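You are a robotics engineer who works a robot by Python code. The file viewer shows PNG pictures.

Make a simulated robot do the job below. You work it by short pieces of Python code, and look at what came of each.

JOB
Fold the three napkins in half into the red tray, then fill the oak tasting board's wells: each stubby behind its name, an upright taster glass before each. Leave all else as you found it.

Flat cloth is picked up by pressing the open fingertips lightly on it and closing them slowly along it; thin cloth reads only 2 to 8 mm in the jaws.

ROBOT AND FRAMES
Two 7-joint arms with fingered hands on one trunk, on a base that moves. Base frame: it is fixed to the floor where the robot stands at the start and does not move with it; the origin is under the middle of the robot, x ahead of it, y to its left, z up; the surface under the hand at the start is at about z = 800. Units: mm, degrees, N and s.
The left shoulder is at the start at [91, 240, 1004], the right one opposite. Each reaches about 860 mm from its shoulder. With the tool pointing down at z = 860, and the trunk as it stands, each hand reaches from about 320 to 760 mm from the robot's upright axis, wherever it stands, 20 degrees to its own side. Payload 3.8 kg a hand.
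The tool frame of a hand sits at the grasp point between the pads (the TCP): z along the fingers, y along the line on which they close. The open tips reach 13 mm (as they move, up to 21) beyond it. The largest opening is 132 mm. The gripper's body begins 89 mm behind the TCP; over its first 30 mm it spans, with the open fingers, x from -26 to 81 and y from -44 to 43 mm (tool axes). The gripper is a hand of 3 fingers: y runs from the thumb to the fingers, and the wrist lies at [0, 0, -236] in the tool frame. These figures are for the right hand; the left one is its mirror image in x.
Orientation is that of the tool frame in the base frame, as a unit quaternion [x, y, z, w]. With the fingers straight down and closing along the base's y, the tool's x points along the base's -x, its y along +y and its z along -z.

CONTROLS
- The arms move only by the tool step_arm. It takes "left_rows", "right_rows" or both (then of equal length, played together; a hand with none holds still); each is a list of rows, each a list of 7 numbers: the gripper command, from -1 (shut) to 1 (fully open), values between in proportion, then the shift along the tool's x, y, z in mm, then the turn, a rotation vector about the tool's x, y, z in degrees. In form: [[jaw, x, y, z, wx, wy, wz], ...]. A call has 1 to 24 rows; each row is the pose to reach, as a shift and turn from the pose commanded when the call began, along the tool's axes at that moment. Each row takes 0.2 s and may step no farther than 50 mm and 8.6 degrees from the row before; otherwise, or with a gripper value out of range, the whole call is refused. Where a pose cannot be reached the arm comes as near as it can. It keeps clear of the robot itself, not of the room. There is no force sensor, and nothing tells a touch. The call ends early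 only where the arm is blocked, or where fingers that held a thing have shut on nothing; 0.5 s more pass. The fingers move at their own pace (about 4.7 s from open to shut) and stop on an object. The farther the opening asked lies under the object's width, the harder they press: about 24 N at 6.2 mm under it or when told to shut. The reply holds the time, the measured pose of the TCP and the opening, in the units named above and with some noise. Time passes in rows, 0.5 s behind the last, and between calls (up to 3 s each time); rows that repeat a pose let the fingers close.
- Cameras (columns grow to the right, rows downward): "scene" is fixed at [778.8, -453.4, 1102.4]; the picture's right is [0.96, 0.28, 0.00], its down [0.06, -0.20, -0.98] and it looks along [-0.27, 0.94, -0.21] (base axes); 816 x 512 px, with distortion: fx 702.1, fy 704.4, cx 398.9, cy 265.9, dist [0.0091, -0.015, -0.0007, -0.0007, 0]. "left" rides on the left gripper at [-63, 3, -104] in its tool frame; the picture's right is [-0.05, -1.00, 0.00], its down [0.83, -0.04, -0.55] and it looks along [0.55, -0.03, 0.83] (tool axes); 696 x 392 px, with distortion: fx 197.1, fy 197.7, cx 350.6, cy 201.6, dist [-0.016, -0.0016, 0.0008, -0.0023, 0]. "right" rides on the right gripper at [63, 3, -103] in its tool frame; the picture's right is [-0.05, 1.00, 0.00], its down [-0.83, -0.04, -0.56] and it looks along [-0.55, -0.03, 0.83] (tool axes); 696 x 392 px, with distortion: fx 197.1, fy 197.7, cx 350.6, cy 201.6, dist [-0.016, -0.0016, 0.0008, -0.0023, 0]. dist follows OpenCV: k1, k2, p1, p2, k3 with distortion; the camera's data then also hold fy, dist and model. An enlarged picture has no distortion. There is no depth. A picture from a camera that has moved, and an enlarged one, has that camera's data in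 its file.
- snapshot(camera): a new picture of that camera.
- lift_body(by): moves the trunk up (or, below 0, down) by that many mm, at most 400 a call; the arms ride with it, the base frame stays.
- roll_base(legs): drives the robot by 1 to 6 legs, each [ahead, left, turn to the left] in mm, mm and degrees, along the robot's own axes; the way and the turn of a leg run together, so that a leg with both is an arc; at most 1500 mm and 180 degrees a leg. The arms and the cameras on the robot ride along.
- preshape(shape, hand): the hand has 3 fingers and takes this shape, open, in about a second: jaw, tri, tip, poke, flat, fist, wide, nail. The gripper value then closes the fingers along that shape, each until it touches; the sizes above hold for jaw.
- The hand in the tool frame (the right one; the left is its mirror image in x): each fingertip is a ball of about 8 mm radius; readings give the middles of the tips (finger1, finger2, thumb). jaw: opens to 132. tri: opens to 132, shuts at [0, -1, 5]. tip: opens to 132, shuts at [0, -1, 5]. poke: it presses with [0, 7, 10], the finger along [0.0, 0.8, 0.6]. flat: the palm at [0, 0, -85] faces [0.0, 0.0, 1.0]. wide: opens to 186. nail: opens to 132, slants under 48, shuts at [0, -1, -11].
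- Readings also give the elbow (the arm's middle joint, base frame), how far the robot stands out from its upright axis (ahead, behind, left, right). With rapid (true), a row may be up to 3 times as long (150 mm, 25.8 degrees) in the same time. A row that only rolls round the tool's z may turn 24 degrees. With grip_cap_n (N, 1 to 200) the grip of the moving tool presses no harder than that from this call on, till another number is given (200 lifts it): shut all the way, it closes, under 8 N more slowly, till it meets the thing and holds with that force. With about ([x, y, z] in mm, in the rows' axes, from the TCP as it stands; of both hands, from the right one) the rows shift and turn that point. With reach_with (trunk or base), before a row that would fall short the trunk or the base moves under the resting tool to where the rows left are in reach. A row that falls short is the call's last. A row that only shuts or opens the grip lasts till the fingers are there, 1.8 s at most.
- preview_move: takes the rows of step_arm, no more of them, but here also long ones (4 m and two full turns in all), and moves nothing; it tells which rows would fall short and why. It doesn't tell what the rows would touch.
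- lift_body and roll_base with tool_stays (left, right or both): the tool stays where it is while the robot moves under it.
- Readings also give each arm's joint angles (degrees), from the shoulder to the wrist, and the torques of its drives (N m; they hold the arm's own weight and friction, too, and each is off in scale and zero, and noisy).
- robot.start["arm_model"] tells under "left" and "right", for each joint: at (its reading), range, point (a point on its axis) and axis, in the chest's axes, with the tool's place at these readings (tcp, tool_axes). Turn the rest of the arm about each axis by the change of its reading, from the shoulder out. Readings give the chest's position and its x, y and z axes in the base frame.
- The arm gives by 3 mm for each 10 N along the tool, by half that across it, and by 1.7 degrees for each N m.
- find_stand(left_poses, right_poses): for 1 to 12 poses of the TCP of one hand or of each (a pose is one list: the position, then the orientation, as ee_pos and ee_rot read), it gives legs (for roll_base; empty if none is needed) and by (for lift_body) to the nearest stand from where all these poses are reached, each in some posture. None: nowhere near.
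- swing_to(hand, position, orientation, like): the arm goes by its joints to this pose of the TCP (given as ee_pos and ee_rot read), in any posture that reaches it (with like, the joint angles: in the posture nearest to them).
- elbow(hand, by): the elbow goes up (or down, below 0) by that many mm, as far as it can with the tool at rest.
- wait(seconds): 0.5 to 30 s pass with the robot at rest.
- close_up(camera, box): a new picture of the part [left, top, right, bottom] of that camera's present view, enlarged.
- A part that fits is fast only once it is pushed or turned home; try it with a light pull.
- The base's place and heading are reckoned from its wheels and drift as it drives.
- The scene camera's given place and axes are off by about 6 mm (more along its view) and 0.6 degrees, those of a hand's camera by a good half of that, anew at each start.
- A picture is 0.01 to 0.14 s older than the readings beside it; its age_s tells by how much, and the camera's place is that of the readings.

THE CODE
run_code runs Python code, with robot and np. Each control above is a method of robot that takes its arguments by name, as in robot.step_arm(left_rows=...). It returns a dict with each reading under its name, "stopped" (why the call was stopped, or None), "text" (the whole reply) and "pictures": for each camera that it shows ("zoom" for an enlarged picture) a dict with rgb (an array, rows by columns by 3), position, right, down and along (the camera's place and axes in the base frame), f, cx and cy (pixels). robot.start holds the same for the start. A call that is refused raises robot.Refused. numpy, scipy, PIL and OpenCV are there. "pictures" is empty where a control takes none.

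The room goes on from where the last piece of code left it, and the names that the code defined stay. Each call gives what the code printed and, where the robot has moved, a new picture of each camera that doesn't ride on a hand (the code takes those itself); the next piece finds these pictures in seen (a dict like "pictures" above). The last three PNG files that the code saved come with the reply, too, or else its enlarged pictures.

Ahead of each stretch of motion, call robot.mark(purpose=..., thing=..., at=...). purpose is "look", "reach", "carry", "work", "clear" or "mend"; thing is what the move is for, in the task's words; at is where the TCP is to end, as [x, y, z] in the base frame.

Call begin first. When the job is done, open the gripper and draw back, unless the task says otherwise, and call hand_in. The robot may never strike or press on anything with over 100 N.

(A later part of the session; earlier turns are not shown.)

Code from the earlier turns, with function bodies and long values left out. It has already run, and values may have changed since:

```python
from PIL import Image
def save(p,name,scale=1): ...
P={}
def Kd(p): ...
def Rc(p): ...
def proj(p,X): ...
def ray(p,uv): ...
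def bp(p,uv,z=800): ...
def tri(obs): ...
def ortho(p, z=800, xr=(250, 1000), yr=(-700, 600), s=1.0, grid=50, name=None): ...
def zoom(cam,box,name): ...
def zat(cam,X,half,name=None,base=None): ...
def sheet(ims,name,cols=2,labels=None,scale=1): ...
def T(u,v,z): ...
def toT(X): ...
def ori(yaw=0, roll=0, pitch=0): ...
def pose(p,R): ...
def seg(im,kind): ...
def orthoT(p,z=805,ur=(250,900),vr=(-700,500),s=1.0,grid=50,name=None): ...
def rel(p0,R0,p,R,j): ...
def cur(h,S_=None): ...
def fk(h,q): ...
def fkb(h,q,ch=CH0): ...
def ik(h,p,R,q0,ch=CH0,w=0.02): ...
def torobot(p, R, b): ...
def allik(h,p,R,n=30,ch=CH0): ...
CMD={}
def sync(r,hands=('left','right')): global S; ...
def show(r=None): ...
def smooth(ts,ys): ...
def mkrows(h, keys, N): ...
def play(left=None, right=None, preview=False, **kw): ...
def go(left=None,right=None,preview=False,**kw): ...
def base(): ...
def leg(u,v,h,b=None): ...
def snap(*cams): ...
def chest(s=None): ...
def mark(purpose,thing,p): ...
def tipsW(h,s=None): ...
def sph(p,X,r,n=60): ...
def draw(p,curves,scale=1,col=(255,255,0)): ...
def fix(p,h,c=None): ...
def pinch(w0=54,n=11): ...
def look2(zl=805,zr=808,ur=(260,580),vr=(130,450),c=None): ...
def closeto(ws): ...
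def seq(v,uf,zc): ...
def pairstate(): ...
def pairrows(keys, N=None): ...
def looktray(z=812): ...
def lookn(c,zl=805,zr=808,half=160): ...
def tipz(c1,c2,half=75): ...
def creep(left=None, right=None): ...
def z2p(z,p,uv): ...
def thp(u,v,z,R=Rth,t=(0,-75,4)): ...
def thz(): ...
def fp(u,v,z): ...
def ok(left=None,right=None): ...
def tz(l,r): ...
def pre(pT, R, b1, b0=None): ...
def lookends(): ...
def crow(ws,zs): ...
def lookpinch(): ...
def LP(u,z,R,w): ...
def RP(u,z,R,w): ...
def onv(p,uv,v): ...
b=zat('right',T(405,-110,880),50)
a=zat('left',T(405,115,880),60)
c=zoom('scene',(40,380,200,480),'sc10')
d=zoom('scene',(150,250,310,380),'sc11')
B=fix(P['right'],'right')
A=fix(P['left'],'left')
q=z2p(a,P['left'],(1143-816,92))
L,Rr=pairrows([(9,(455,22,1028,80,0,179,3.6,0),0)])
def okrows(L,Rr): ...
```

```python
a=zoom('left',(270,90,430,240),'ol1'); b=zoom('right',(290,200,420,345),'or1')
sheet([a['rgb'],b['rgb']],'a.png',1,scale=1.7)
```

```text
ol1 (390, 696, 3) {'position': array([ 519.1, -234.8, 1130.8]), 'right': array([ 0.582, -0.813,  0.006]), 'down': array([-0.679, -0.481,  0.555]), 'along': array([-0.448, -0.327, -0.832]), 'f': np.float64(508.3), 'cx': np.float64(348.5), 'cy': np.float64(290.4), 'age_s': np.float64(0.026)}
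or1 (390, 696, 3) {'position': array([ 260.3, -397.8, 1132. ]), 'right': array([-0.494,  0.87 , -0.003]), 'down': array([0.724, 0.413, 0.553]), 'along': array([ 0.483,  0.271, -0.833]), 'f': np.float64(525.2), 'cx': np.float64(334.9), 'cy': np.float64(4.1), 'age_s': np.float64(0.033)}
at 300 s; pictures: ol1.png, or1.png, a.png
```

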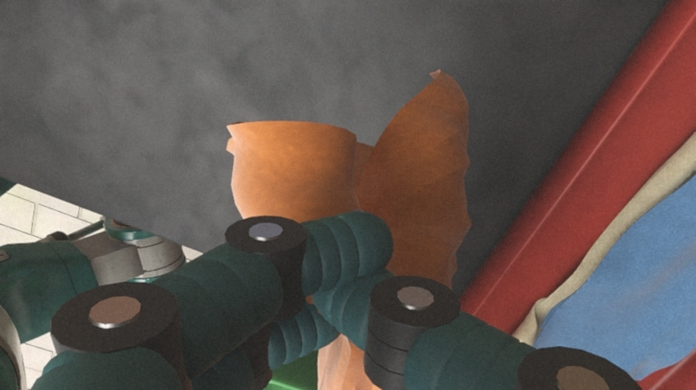

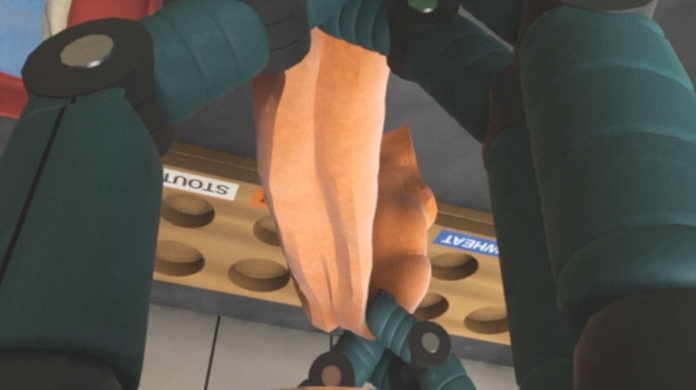

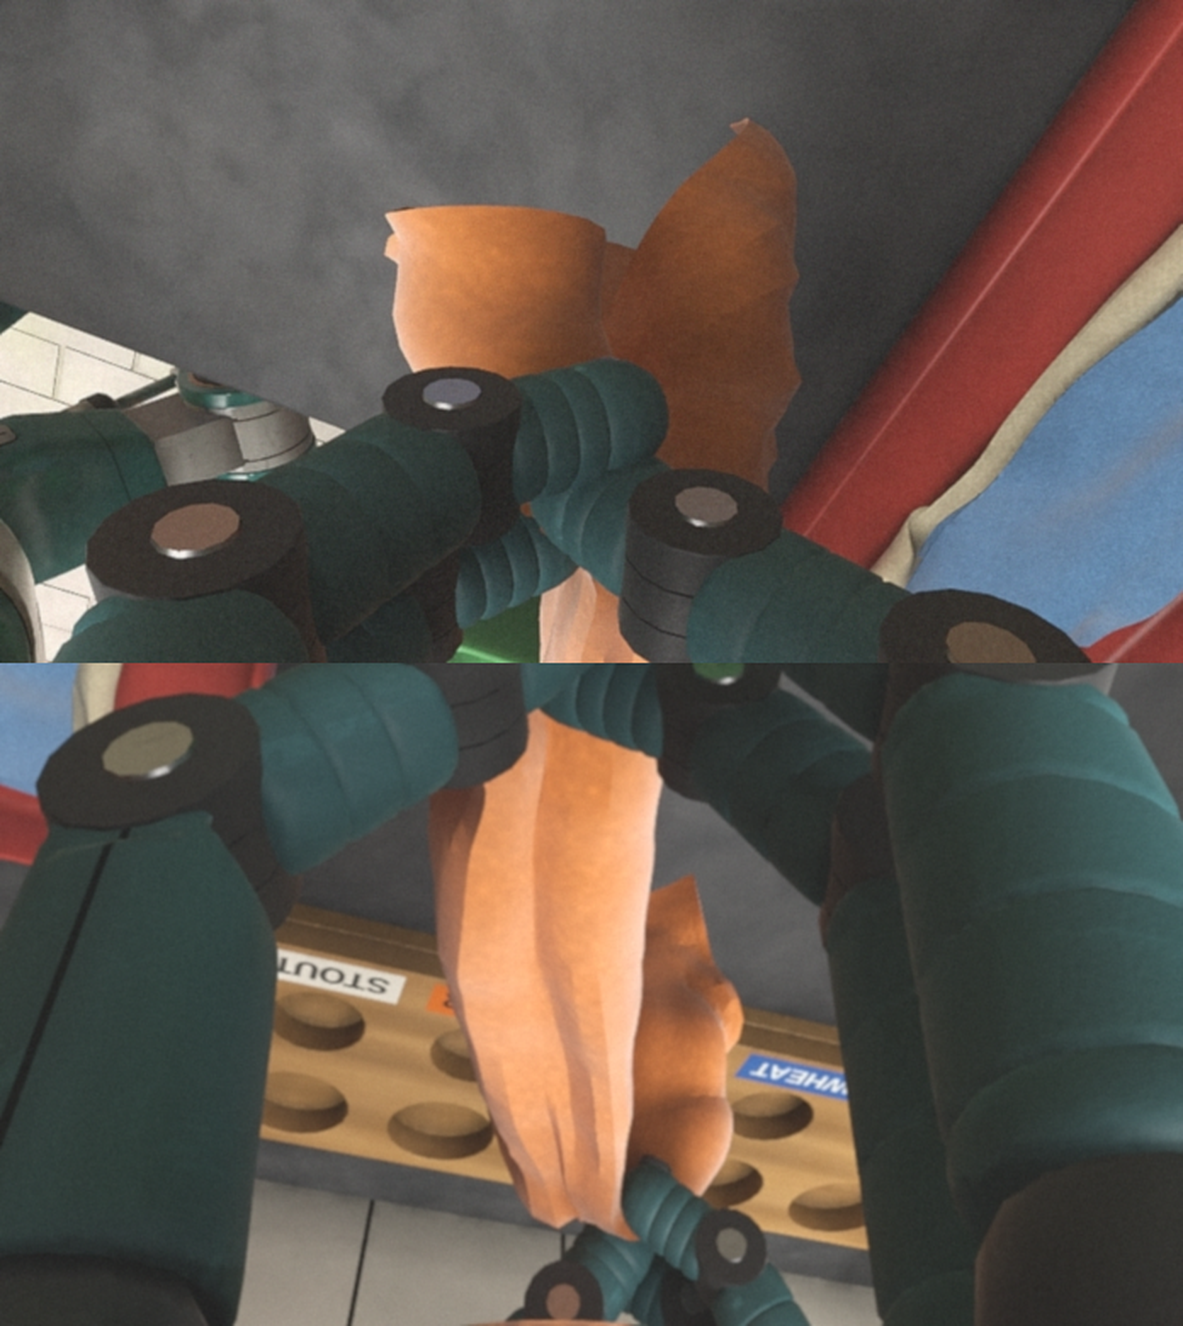

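```python
mark('mend','orange napkin',T(520,-380,828))
L,Rr=pairrows([(6,(388,-285,985,20,0,176,3,0),0),(11,(390,-280,910,20,0,175,3,0),0),(17,(413,-345,865,20,0,175,3,0),0),(24,(438,-412,828,20,0,175,3,0),0)])
if okrows(L,Rr):
    creep(L,Rr); show(); snap('left','right')
    def lookmid():
        sheet([P['left']['rgb'],P['right']['rgb']],'a.png',1,scale=1.6)
        sheet([orthoT(fix(P[h],h),z,(270,600),(-490,-220),s=2.6,grid=50) for h,z in (('left',805),('right',809))],'b.png',2)
    lookmid()
```

```text
t 305.5 stopped None base [40.2, -54.8, -50.1] chest [73.7, -92.2, 1016.1]
  left T [ 519.7 -382.4  825.8] dcmd [-0.5 -0.4 -0.7] drot [ 0.   0.  -0.1] w 0.0 q [118, 79, -81, 104, -80, 86, 40]
     tips [[-11.4, -3.2, 0.5], [11.3, 6.5, 4.4], [0.6, -1.2, 0.0]] tq [12.67, 4.4, 4.72, -1.57, -0.13, 0.11, 0.09]
  right T [ 356.  -442.1  829.2] dcmd [ 0.2 -0.1 -0.3] drot [-0.3 -0.2 -0.1] w 0.0 q [130, 28, -81, 81, 100, -87, -89]
     tips [[11.2, 6.4, 4.3], [-11.6, 0.9, 1.7], [-0.6, -1.9, 0.1]] tq [17.15, 5.2, 5.55, -0.25, -0.09, 0.01, 0.01]
at 306 s; pictures: scene, a.png, b.png
```

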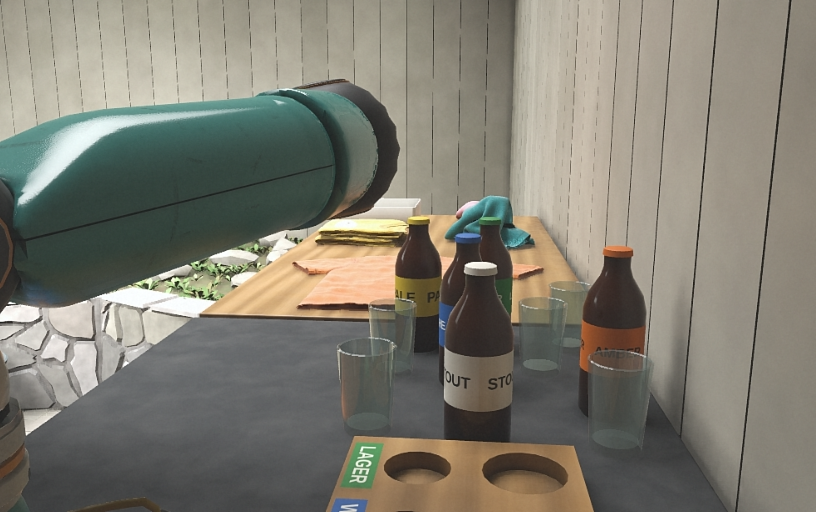

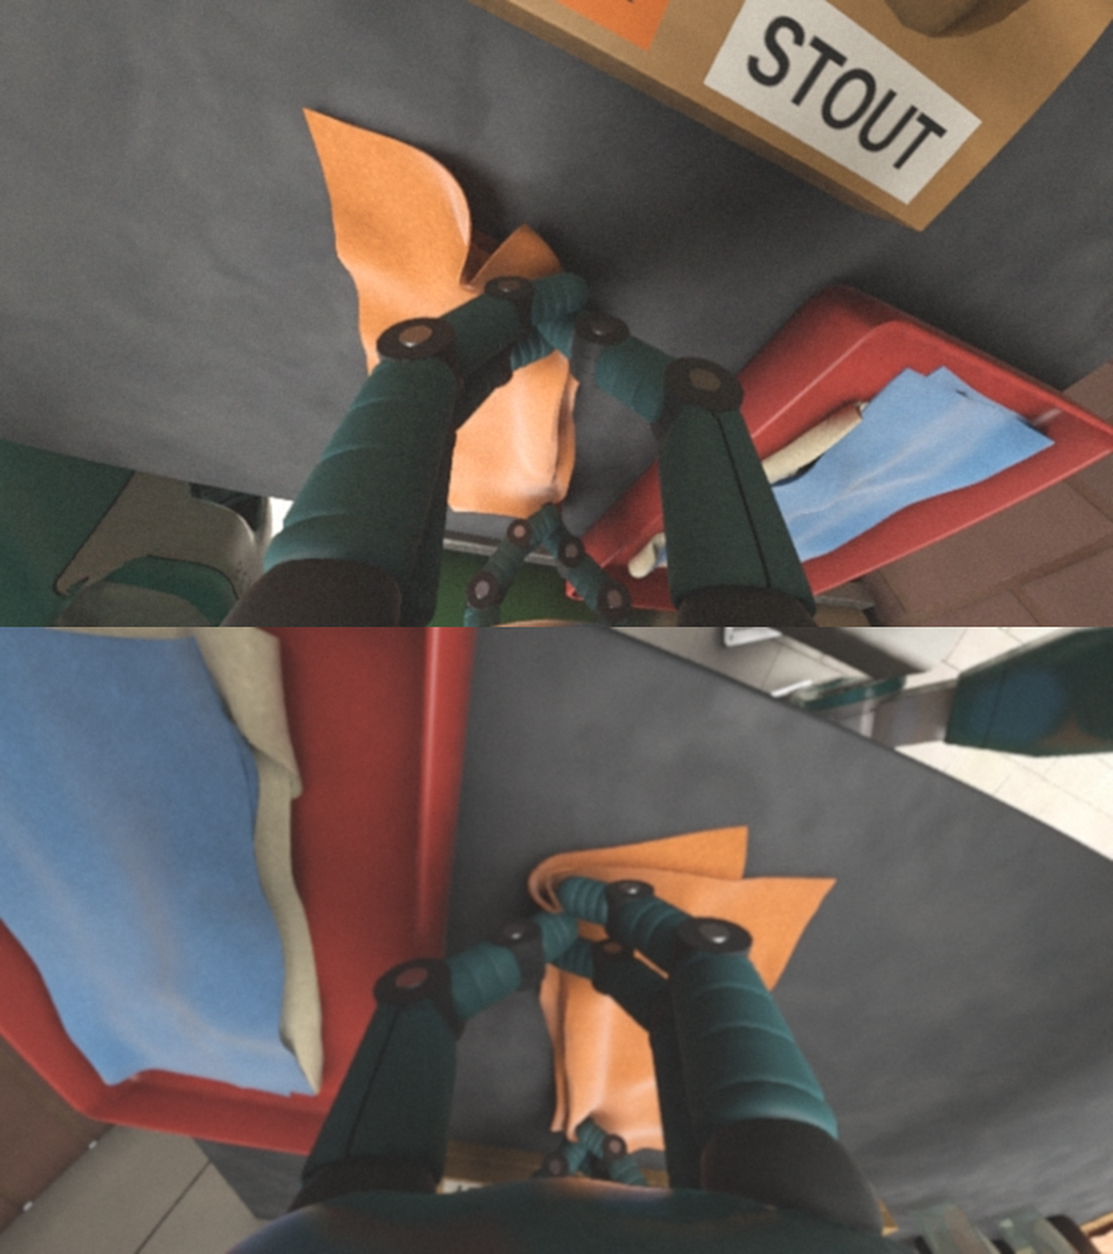

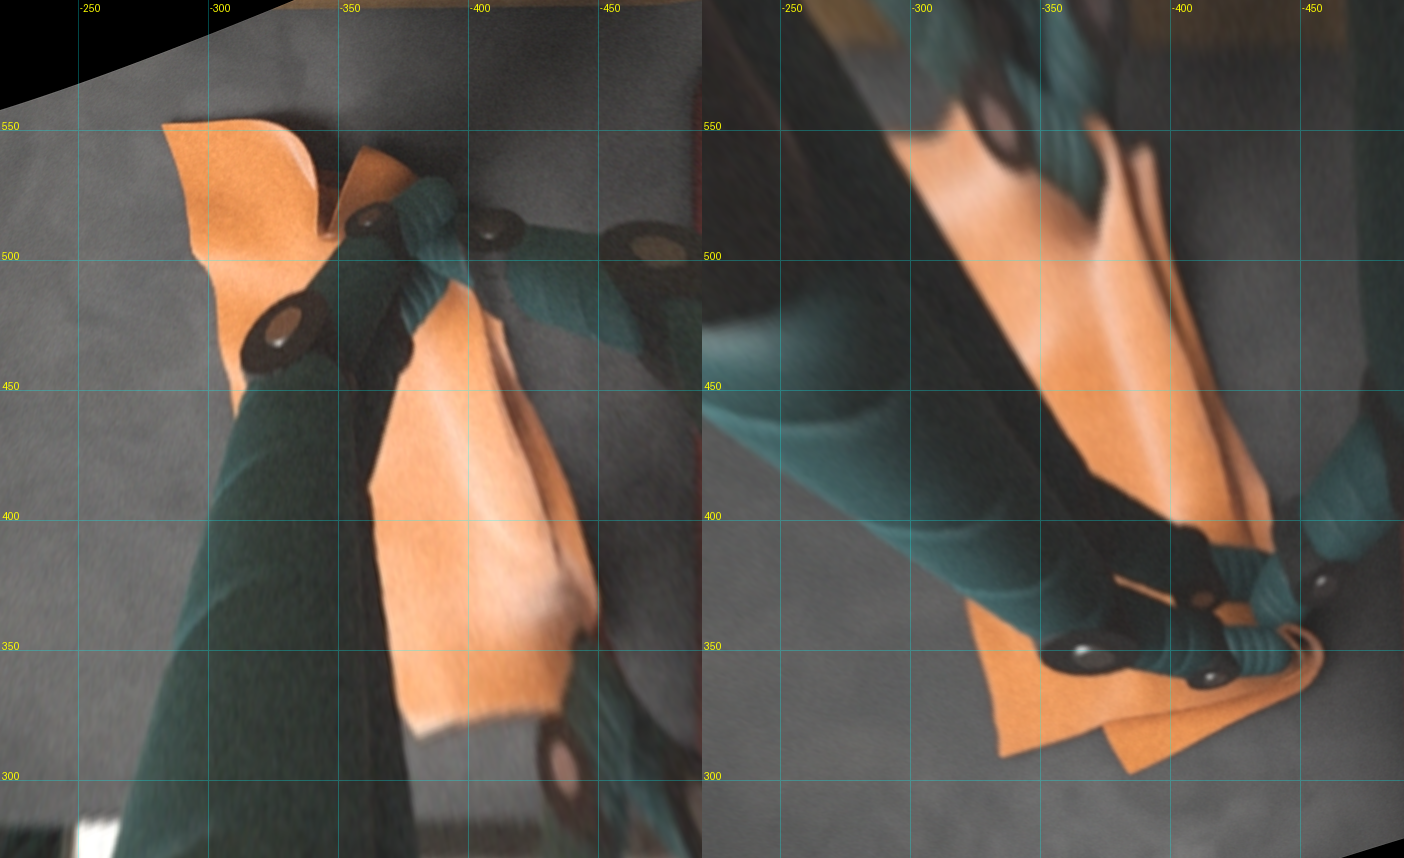

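```python
mark('mend','orange napkin',T(522,-362,865))
kl=[(2,T(520,-382,824),ori(20,0),0),(6,T(520,-383,828),ori(20,0),17),(9,T(520,-378,850),ori(20,0),22),(13,T(522,-362,872),ori(20,0),26)]
creep(mkrows('left',kl,13)); show(); snap('left','right')
a=zat('left',T(535,-345,810),110); b=zat('right',T(530,-350,812),55)
sheet([a['rgb'],b['rgb']],'a.png',1,scale=1.7)
orthoT(fix(P['left'],'left'),808,(440,600),(-440,-260),s=5,grid=20,name='b.png')
```

```text
t 309.0 stopped None base [40.2, -54.8, -50.1] chest [73.7, -92.2, 1016.1]
  left T [ 521.9 -361.9  872.1] dcmd [-0.1  0.1  0.1] drot [-0.1  0.1 -0.1] w 24.8 q [121, 84, -78, 106, -76, 91, 40]
     tips [[-12.5, 21.0, 4.4], [11.9, 20.3, 5.5], [-0.1, -22.1, 3.4]] tq [11.63, 3.93, 4.5, -1.79, 0.03, 0.14, 0.05]
  right T [ 355.9 -442.3  829.3] dcmd [ 0.1 -0.4 -0.2] drot [-0.3 -0.2 -0.1] w 0.0 q [130, 28, -81, 81, 100, -87, -89]
     tips [[11.2, 6.4, 4.3], [-11.6, 0.9, 1.7], [-0.6, -1.9, 0.1]] tq [17.14, 5.15, 5.7, -0.45, 0.01, -0.03, 0.07]
at 309 s; pictures: scene, a.png, b.png
```

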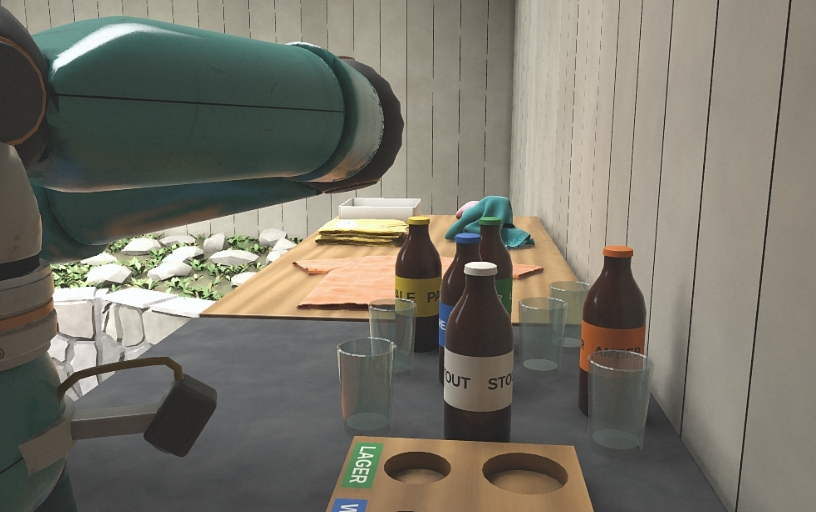

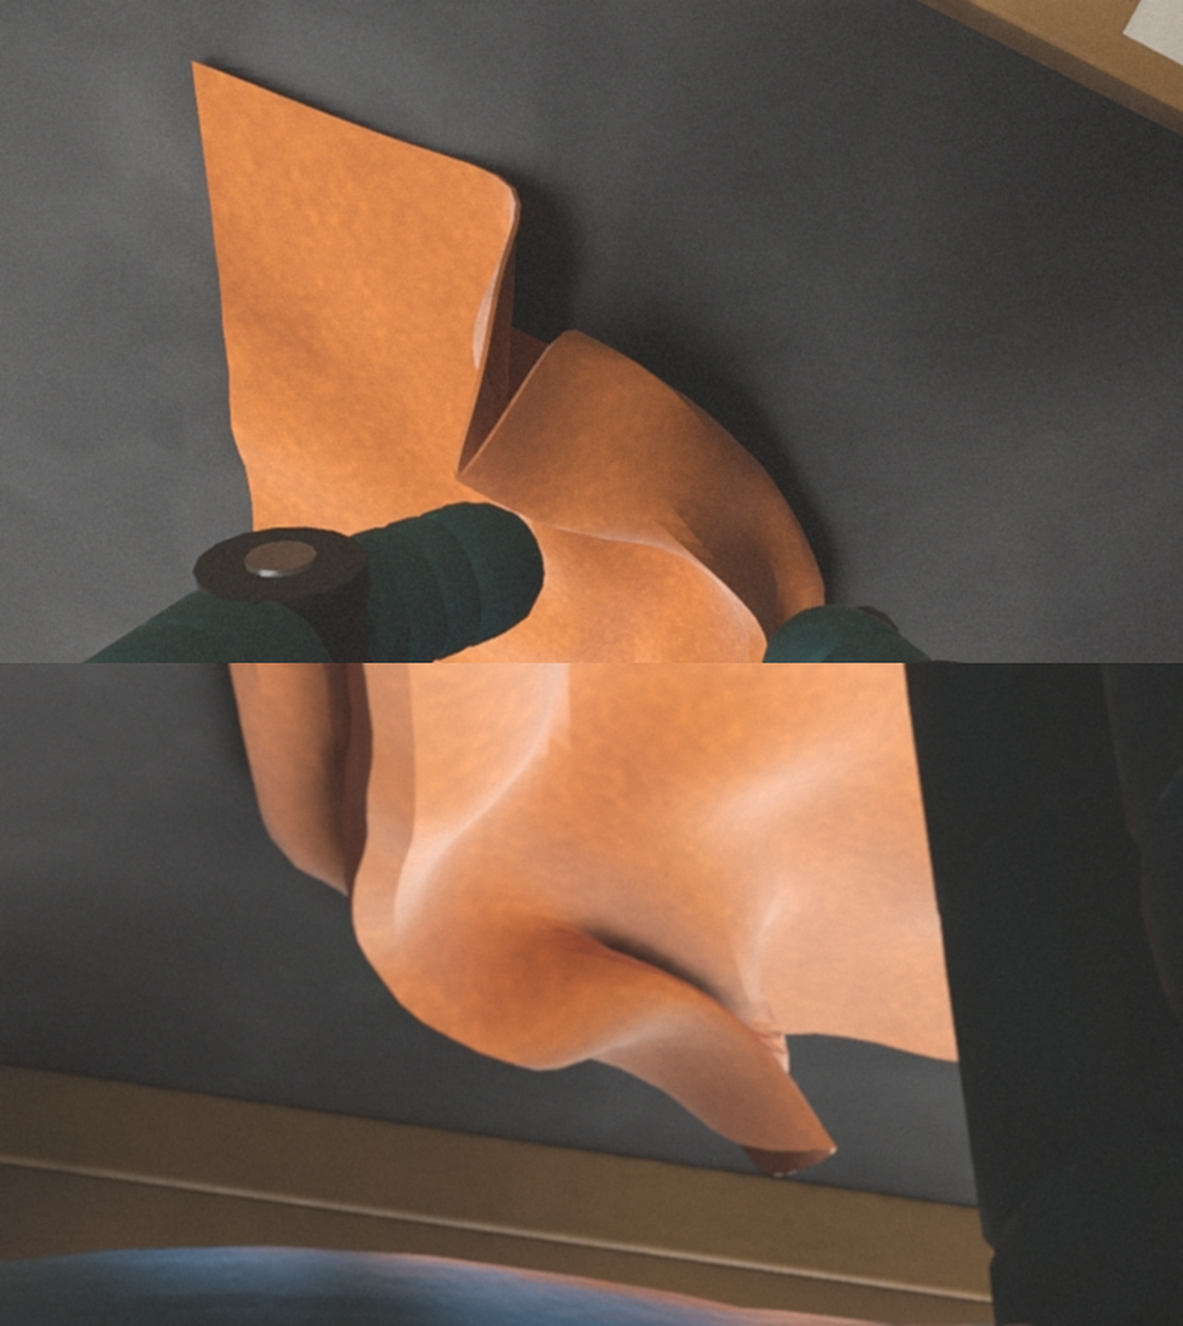

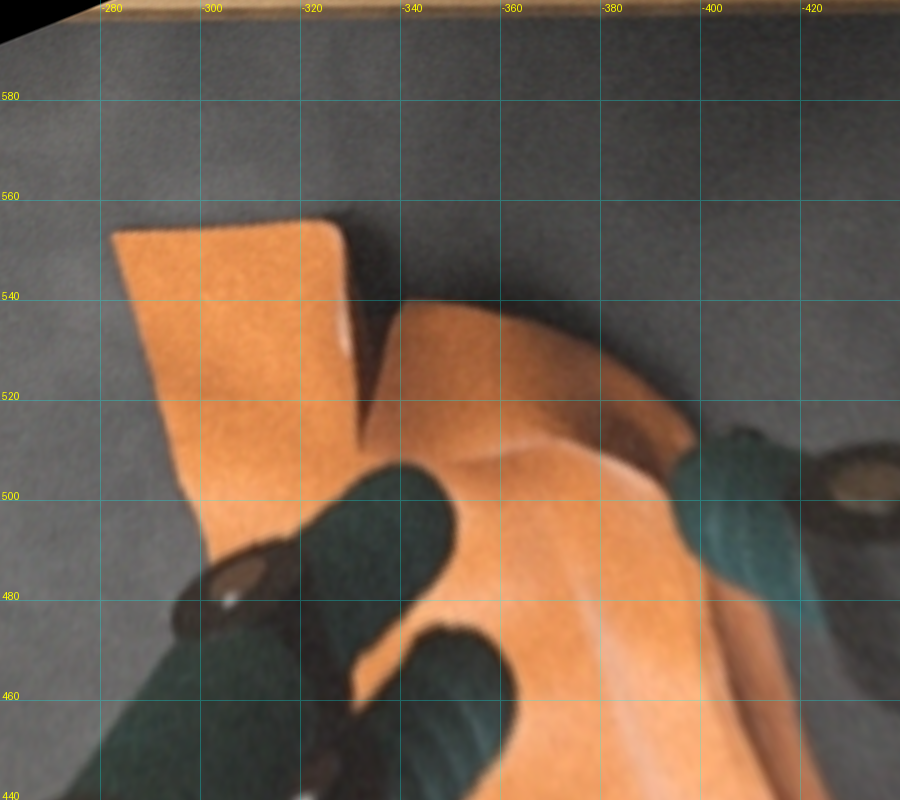

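```python
A=fix(P['left'],'left'); B=fix(P['right'],'right')
def tz(l,r,s=1.7,off=663):
    X,res=tri([(A,z2p(a,P['left'],(l[0]/s,l[1]/s))),(B,z2p(b,P['right'],(r[0]/s,(r[1]-off)/s)))]); return np.round(toT(X),1),np.round(res[0],1)
for nm,l,r in [('apex',(457,475),(836,1150)),('second',(570,330),(778,1175)),('bend',(515,195),(786,1040))]: print(nm,*tz(l,r))
a2=zat('left',T(530,-338,815),45); 
g=a2['rgb'].astype(float); g=np.clip((g/255)**0.55*255,0,255); Image.fromarray(g.astype(np.uint8)).resize((1392,780),Image.LANCZOS).save('a.png')
```

```text
apex [ 519.8 -330.6  833.5] 2.9
second [ 540.6 -333.4  828.6] 8.8
bend [ 550.6 -321.5  808.1] 7.3
at 309 s; pictures: a.png
```

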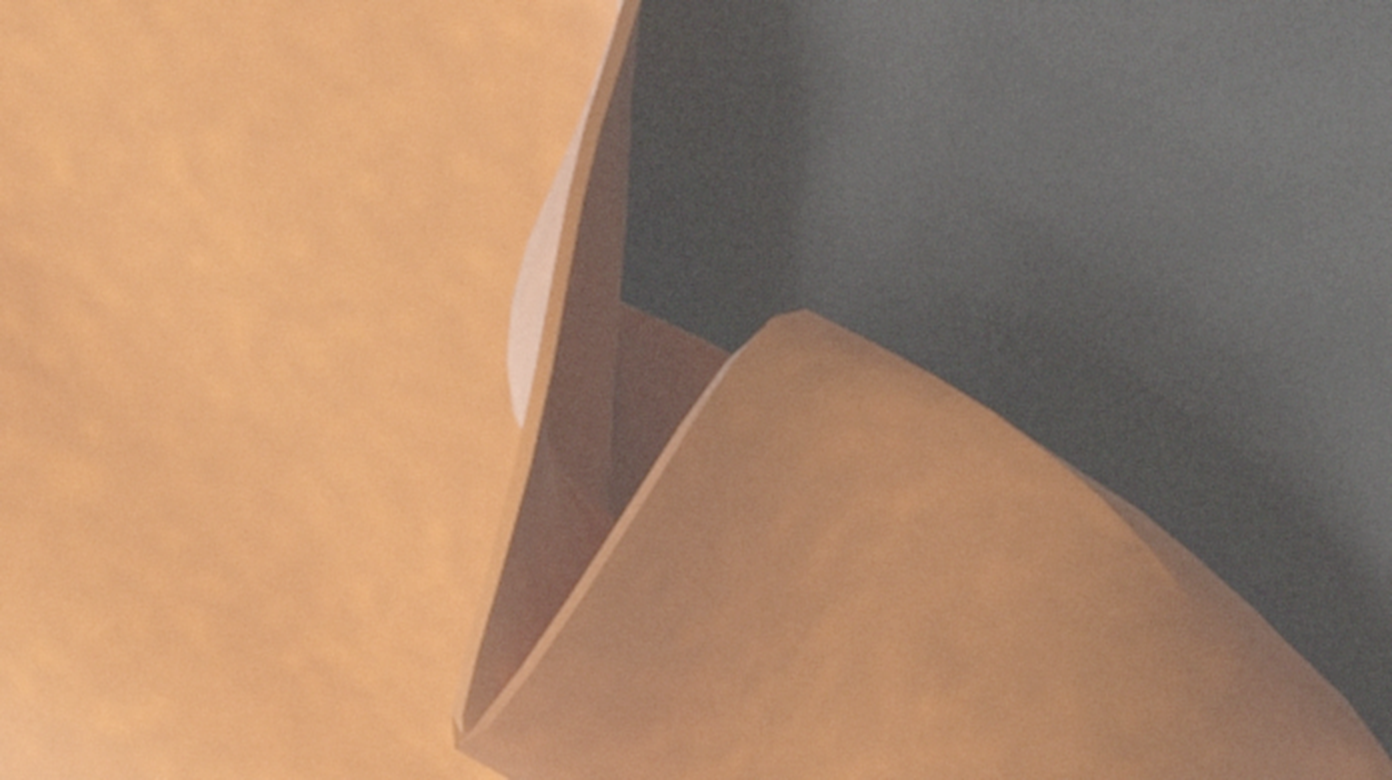

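```python
mark('mend','orange napkin',T(544,-351,820))
Rq=ori(82,0)
kl=[(8,T(543,-351,858),Rq,20),(13,T(544,-351,820.5),Rq,20)]
if ok(kl):
    go(kl); snap('left','right')
    a=zat('left',T(540,-350,812),110); b=zat('right',T(540,-350,812),45); sheet([a['rgb'],b['rgb']],'a.png',1,scale=1.6); show()
```

```text
Traceback (most recent call last):
  File "code130", line 5, in <module>
    go(kl); snap('left','right')
    ~~^^^^
  File "code13", line 49, in go
    return play(mkrows('left',left,N) if left else None,mkrows('right',right,N) if right else None,preview,**kw)
  File "code13", line 40, in play
    r=robot.step_arm(**args,**kw); LOG.append(r)
Refused: row 3 steps farther than a row can; nothing moved
at 309 s; pictures: scene
```

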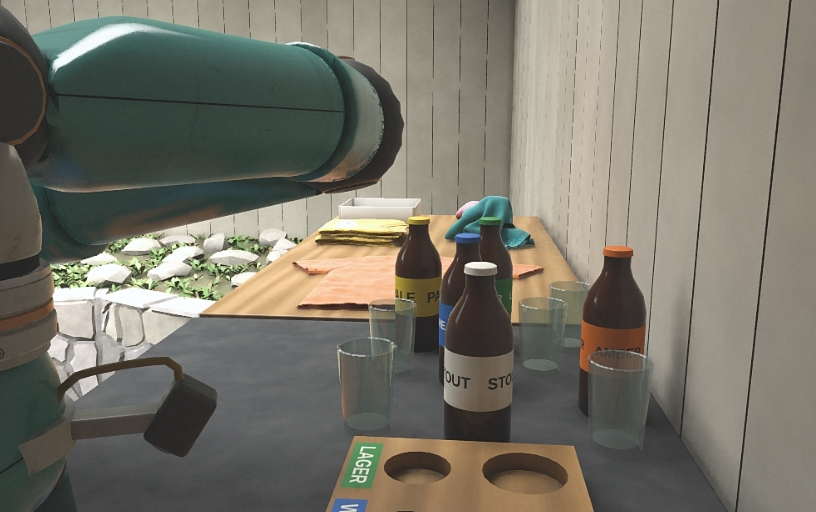

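```python
kl=[(12,T(543,-351,858),Rq,20),(17,T(544,-351,820.5),Rq,20)]
go(kl); snap('left','right')
a=zat('left',T(540,-350,812),110); b=zat('right',T(540,-350,812),45); sheet([a['rgb'],b['rgb']],'a.png',1,scale=1.6); show()
```

```text
t 312.7 stopped None base [40.2, -54.8, -50.1] chest [73.6, -92.4, 1015.5]
  left T [ 543.  -351.3  820.4] dcmd [-1.  -0.3 -0.1] drot [-0.1 -0.1 -0.1] w 20.0 q [118, 86, -83, 107, -80, 84, 98]
     tips [[-11.9, 18.0, 4.3], [11.1, 18.6, 5.1], [0.0, -18.6, 4.4]] tq [11.03, 4.01, 4.7, -1.32, -0.04, -0.04, 0.09]
  right T [ 356.  -442.4  829.3] dcmd [ 0.2 -0.4 -0.2] drot [-0.2 -0.3 -0.1] w 0.0 q [131, 28, -82, 81, 101, -86, -89]
     tips [[11.2, 6.4, 4.3], [-11.6, 0.9, 1.7], [-0.6, -1.9, 0.1]] tq [17.13, 5.14, 5.77, -0.39, 0.02, -0.04, 0.03]
at 313 s; pictures: scene, a.png
```

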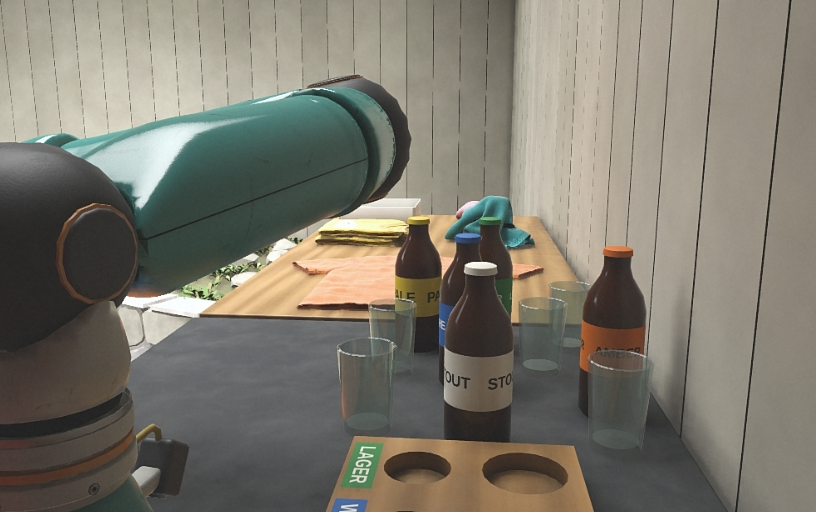

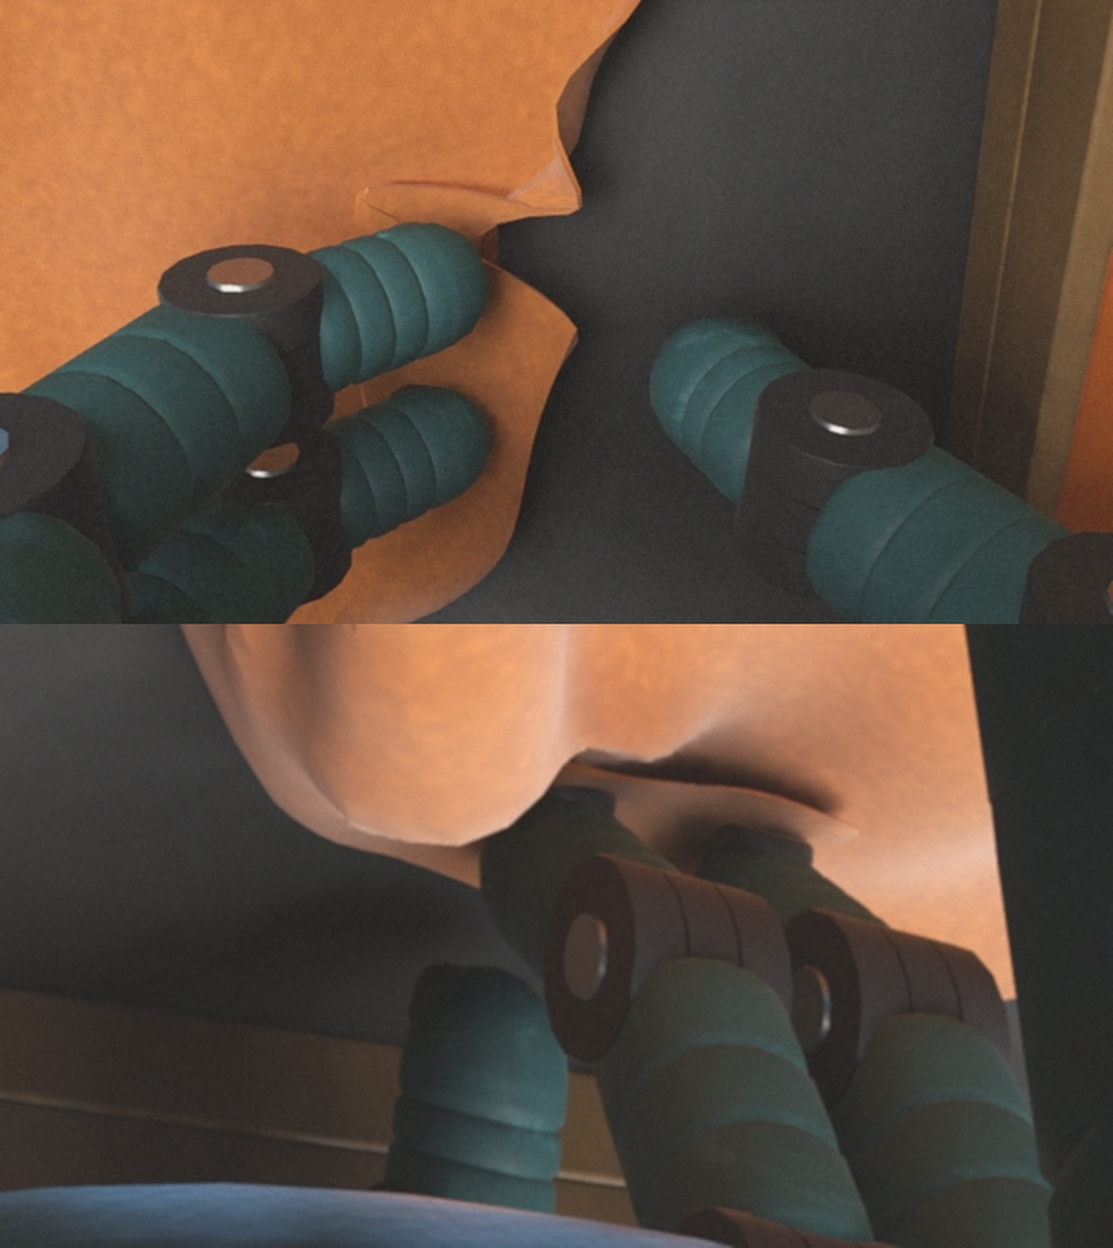

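```python
rows=[(T(u,-351.5,z),ori(82,ro),w) for u,z,ro,w in [(542,819.5,2,16),(540,817.5,5,12),(538.5,816,6,8),(537,815.2,6,4),(535.5,815,6,0),(535.5,815,6,0),(535.5,815,6,0)]]
creep(rows); snap('left','right')
a=zat('left',T(535,-350,812),110); b=zat('right',T(535,-350,812),45); sheet([a['rgb'],b['rgb']],'a.png',1,scale=1.6); show()
```

```text
t 314.6 stopped None base [40.2, -54.8, -50.1] chest [73.1, -92.3, 1015.5]
  left T [ 533.6 -352.3  817.5] dcmd [-1.9 -0.8  2.5] drot [-0.2 -0.   0. ] w 0.0 q [116, 85, -82, 104, -74, 83, 95]
     tips [[-12.3, 5.8, 7.0], [11.7, 6.4, 5.9], [-0.3, -8.5, 5.1]] tq [8.96, 4.53, 3.28, -1.79, -0.52, 0.01, 0.01]
  right T [ 355.6 -442.2  829.3] dcmd [-0.1 -0.3 -0.2] drot [-0.2 -0.3 -0.1] w 0.0 q [131, 28, -82, 81, 101, -86, -89]
     tips [[11.2, 6.4, 4.3], [-11.6, 0.9, 1.7], [-0.6, -1.9, 0.1]] tq [17.3, 5.27, 5.78, -0.27, -0.01, -0.06, 0.03]
at 315 s; pictures: scene, a.png
```

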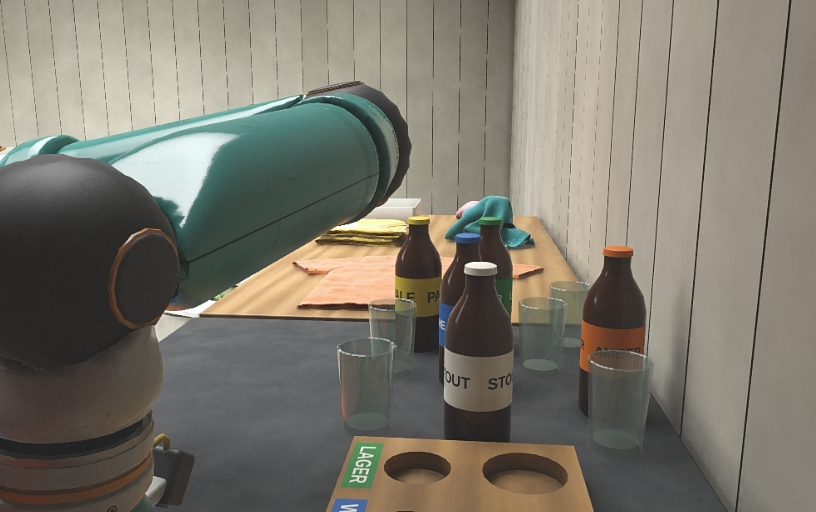

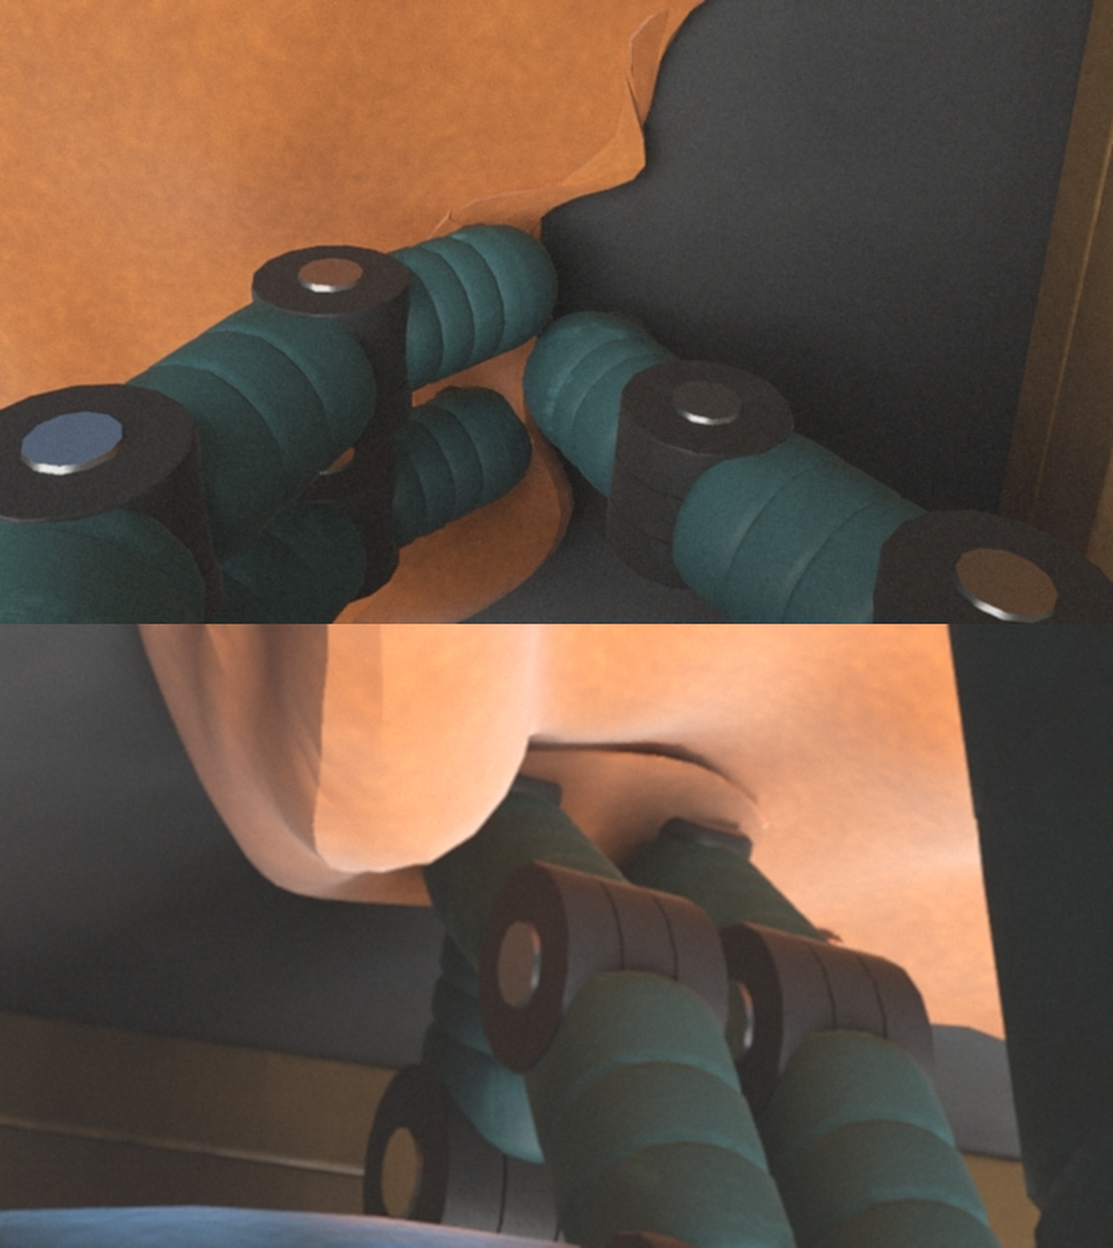

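```python
rows=mkrows('left',[(5,T(537,-353,838),ori(76,3),0)],5)
creep(rows); snap('left','right')
a=zat('left',T(535,-350,812),110); b=zat('right',T(535,-350,812),45); sheet([a['rgb'],b['rgb']],'a.png',1,scale=1.6); show()
```

```text
t 316.3 stopped None base [40.2, -54.8, -50.1] chest [73.6, -92.4, 1015.3]
  left T [ 536.7 -353.4  838. ] dcmd [-0.3 -0.4  0. ] drot [-0.3 -0.1 -0.1] w 0.0 q [120, 86, -84, 105, -75, 85, 91]
     tips [[-12.1, -5.5, 0.9], [11.7, 6.4, 5.9], [0.4, -5.2, 4.4]] tq [11.35, 4.67, 5.06, -2.01, 0.11, -0.04, 0.04]
  right T [ 356.  -442.4  829.3] dcmd [ 0.2 -0.4 -0.2] drot [-0.2 -0.3 -0.1] w 0.0 q [131, 28, -82, 81, 101, -86, -89]
     tips [[11.2, 6.4, 4.3], [-11.6, 0.9, 1.7], [-0.6, -1.9, 0.1]] tq [16.73, 5.34, 5.67, -0.33, 0.01, -0.06, 0.05]
at 316 s; pictures: scene, a.png
```

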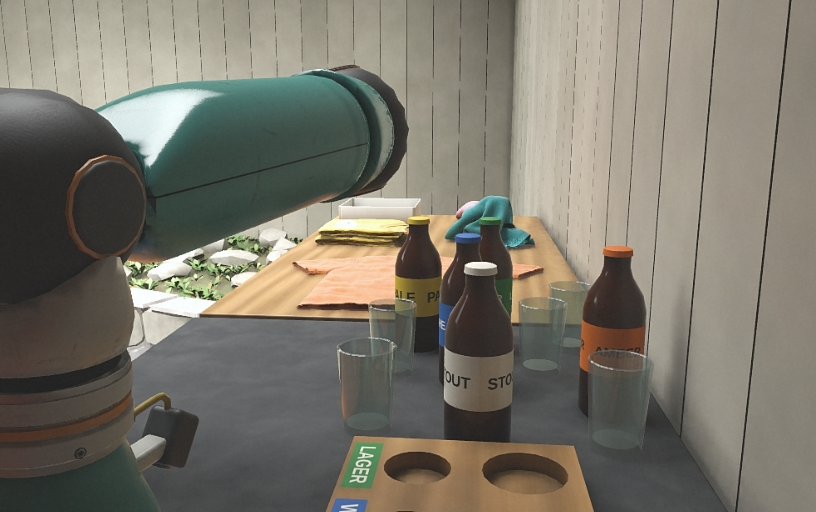

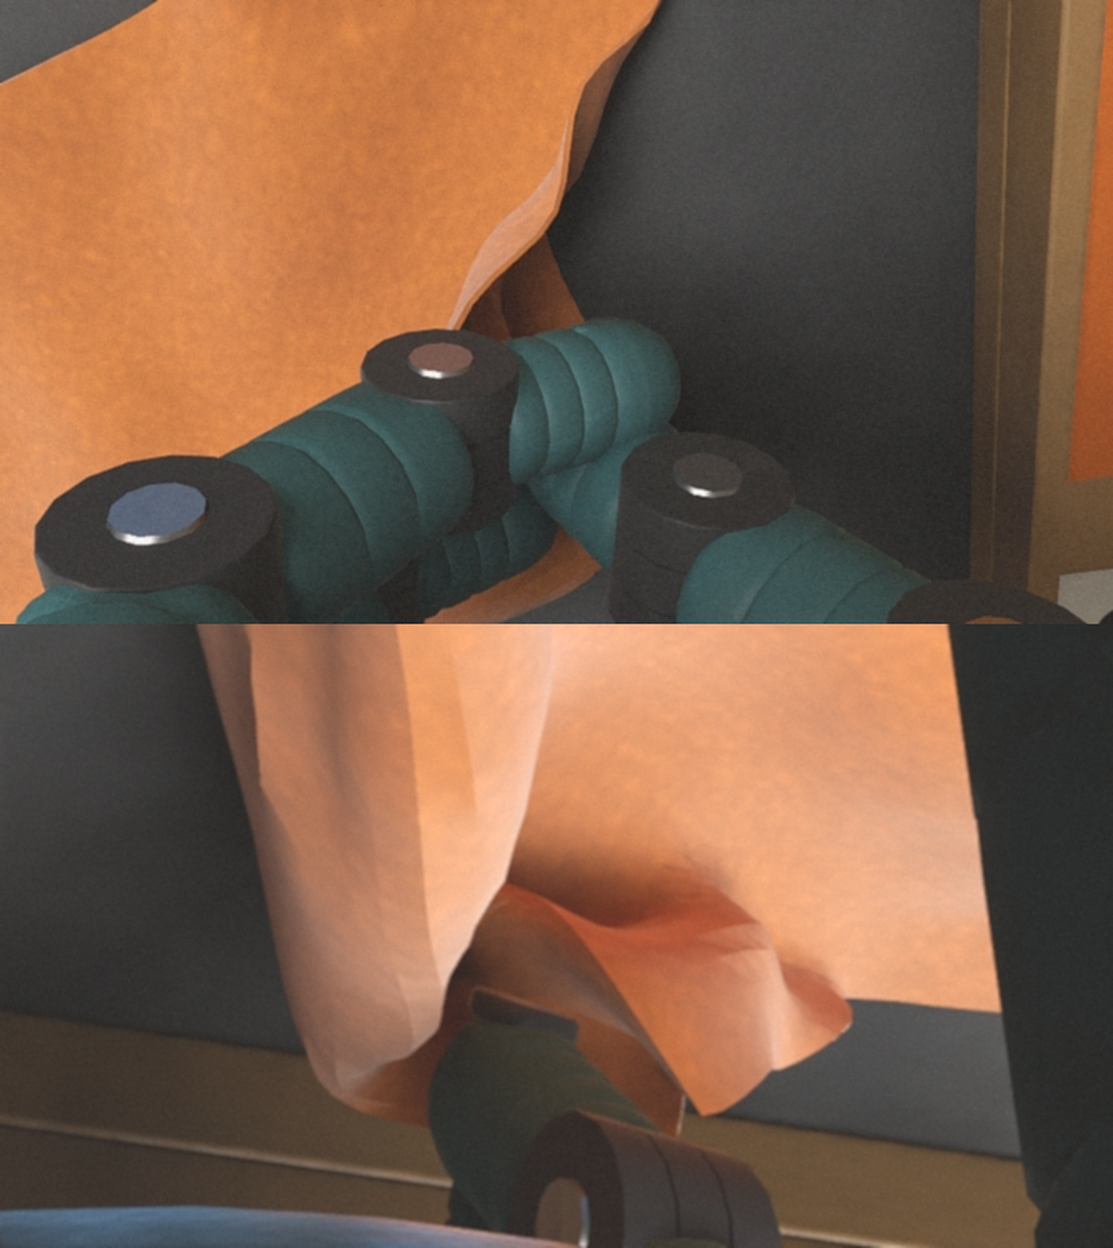

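```python
mark('carry','orange napkin',T(520,-372,990))
kl=[(6,T(541,-358,868),ori(50,1),0),(12,T(535,-362,915),ori(20,0),0),(19,T(522,-372,988),ori(15,0),0)]
kr=[(6,T(352,-438,858),ori(20,0),0),(12,T(338,-430,912),ori(19,0),0),(19,T(318,-426,991),ori(15,0),0)]
if ok(kl,kr):
    creep(mkrows('left',kl,19),mkrows('right',kr,19)); show(); snap('left','right'); print(pairstate())
    sheet([P['left']['rgb'],P['right']['rgb']],'a.png',1,scale=1.6)
    a=zoom('left',(270,90,430,330),'ol2'); b=zoom('right',(280,90,420,345),'or2'); sheet([a['rgb'],b['rgb']],'b.png',2); sheet([P['left']['rgb'],P['right']['rgb']],'a.png',1,scale=1.6)
```

```text
t 320.6 stopped None base [40.2, -54.8, -50.1] chest [73.6, -92.4, 1015.2]
  left T [ 521.9 -372.   988.3] dcmd [-0.1 -0.   0.3] drot [-0.2  0.1 -0.3] w 0.0 q [133, 80, -74, 94, -70, 106, 32]
     tips [[-12.1, -5.5, 0.9], [11.7, 6.4, 5.9], [0.3, -3.9, 4.5]] tq [12.27, 1.89, 4.69, -2.81, -0.02, -0.01, 0.05]
  right T [ 317.9 -425.3  990.9] dcmd [-0.1  0.7 -0.1] drot [-0.1 -0.1 -0. ] w 0.0 q [144, 35, -74, 82, 113, -100, -83]
     tips [[11.2, 6.4, 4.3], [-11.6, 0.9, 1.7], [-0.6, -1.9, 0.1]] tq [15.89, 4.79, 5.12, -1.51, 0.0, -0.03, 0.03]
[ 4.20000000e+02 -3.99000000e+02  9.89500000e+02  1.48264800e+01
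  0.00000000e+00  2.11026065e+02  3.00000000e+00  1.73520030e-01]
ol2 (390, 696, 3) {'position': array([ 632.8, -251. , 1092.6]), 'right': array([ 0.46 , -0.888,  0.003]), 'down': array([-0.738, -0.38 ,  0.558]), 'along': array([-0.494, -0.259, -0.83 ]), 'f': np.float64(317.3), 'cx': np.float64(348.2), 'cy': np.float64(181.2), 'age_s': np.float64(0.029)}
or2 (390, 696, 3) {'position': array([ 324.9, -390. , 1094.6]), 'right': array([-0.369,  0.929, -0.002]), 'down': array([0.772, 0.308, 0.557]), 'along': array([ 0.518,  0.204, -0.831]), 'f': np.float64(298.7), 'cx': np.float64(348.2), 'cy': np.float64(170.3), 'age_s': np.float64(0.036)}
at 321 s; pictures: scene, or2.png, b.png, a.png
```

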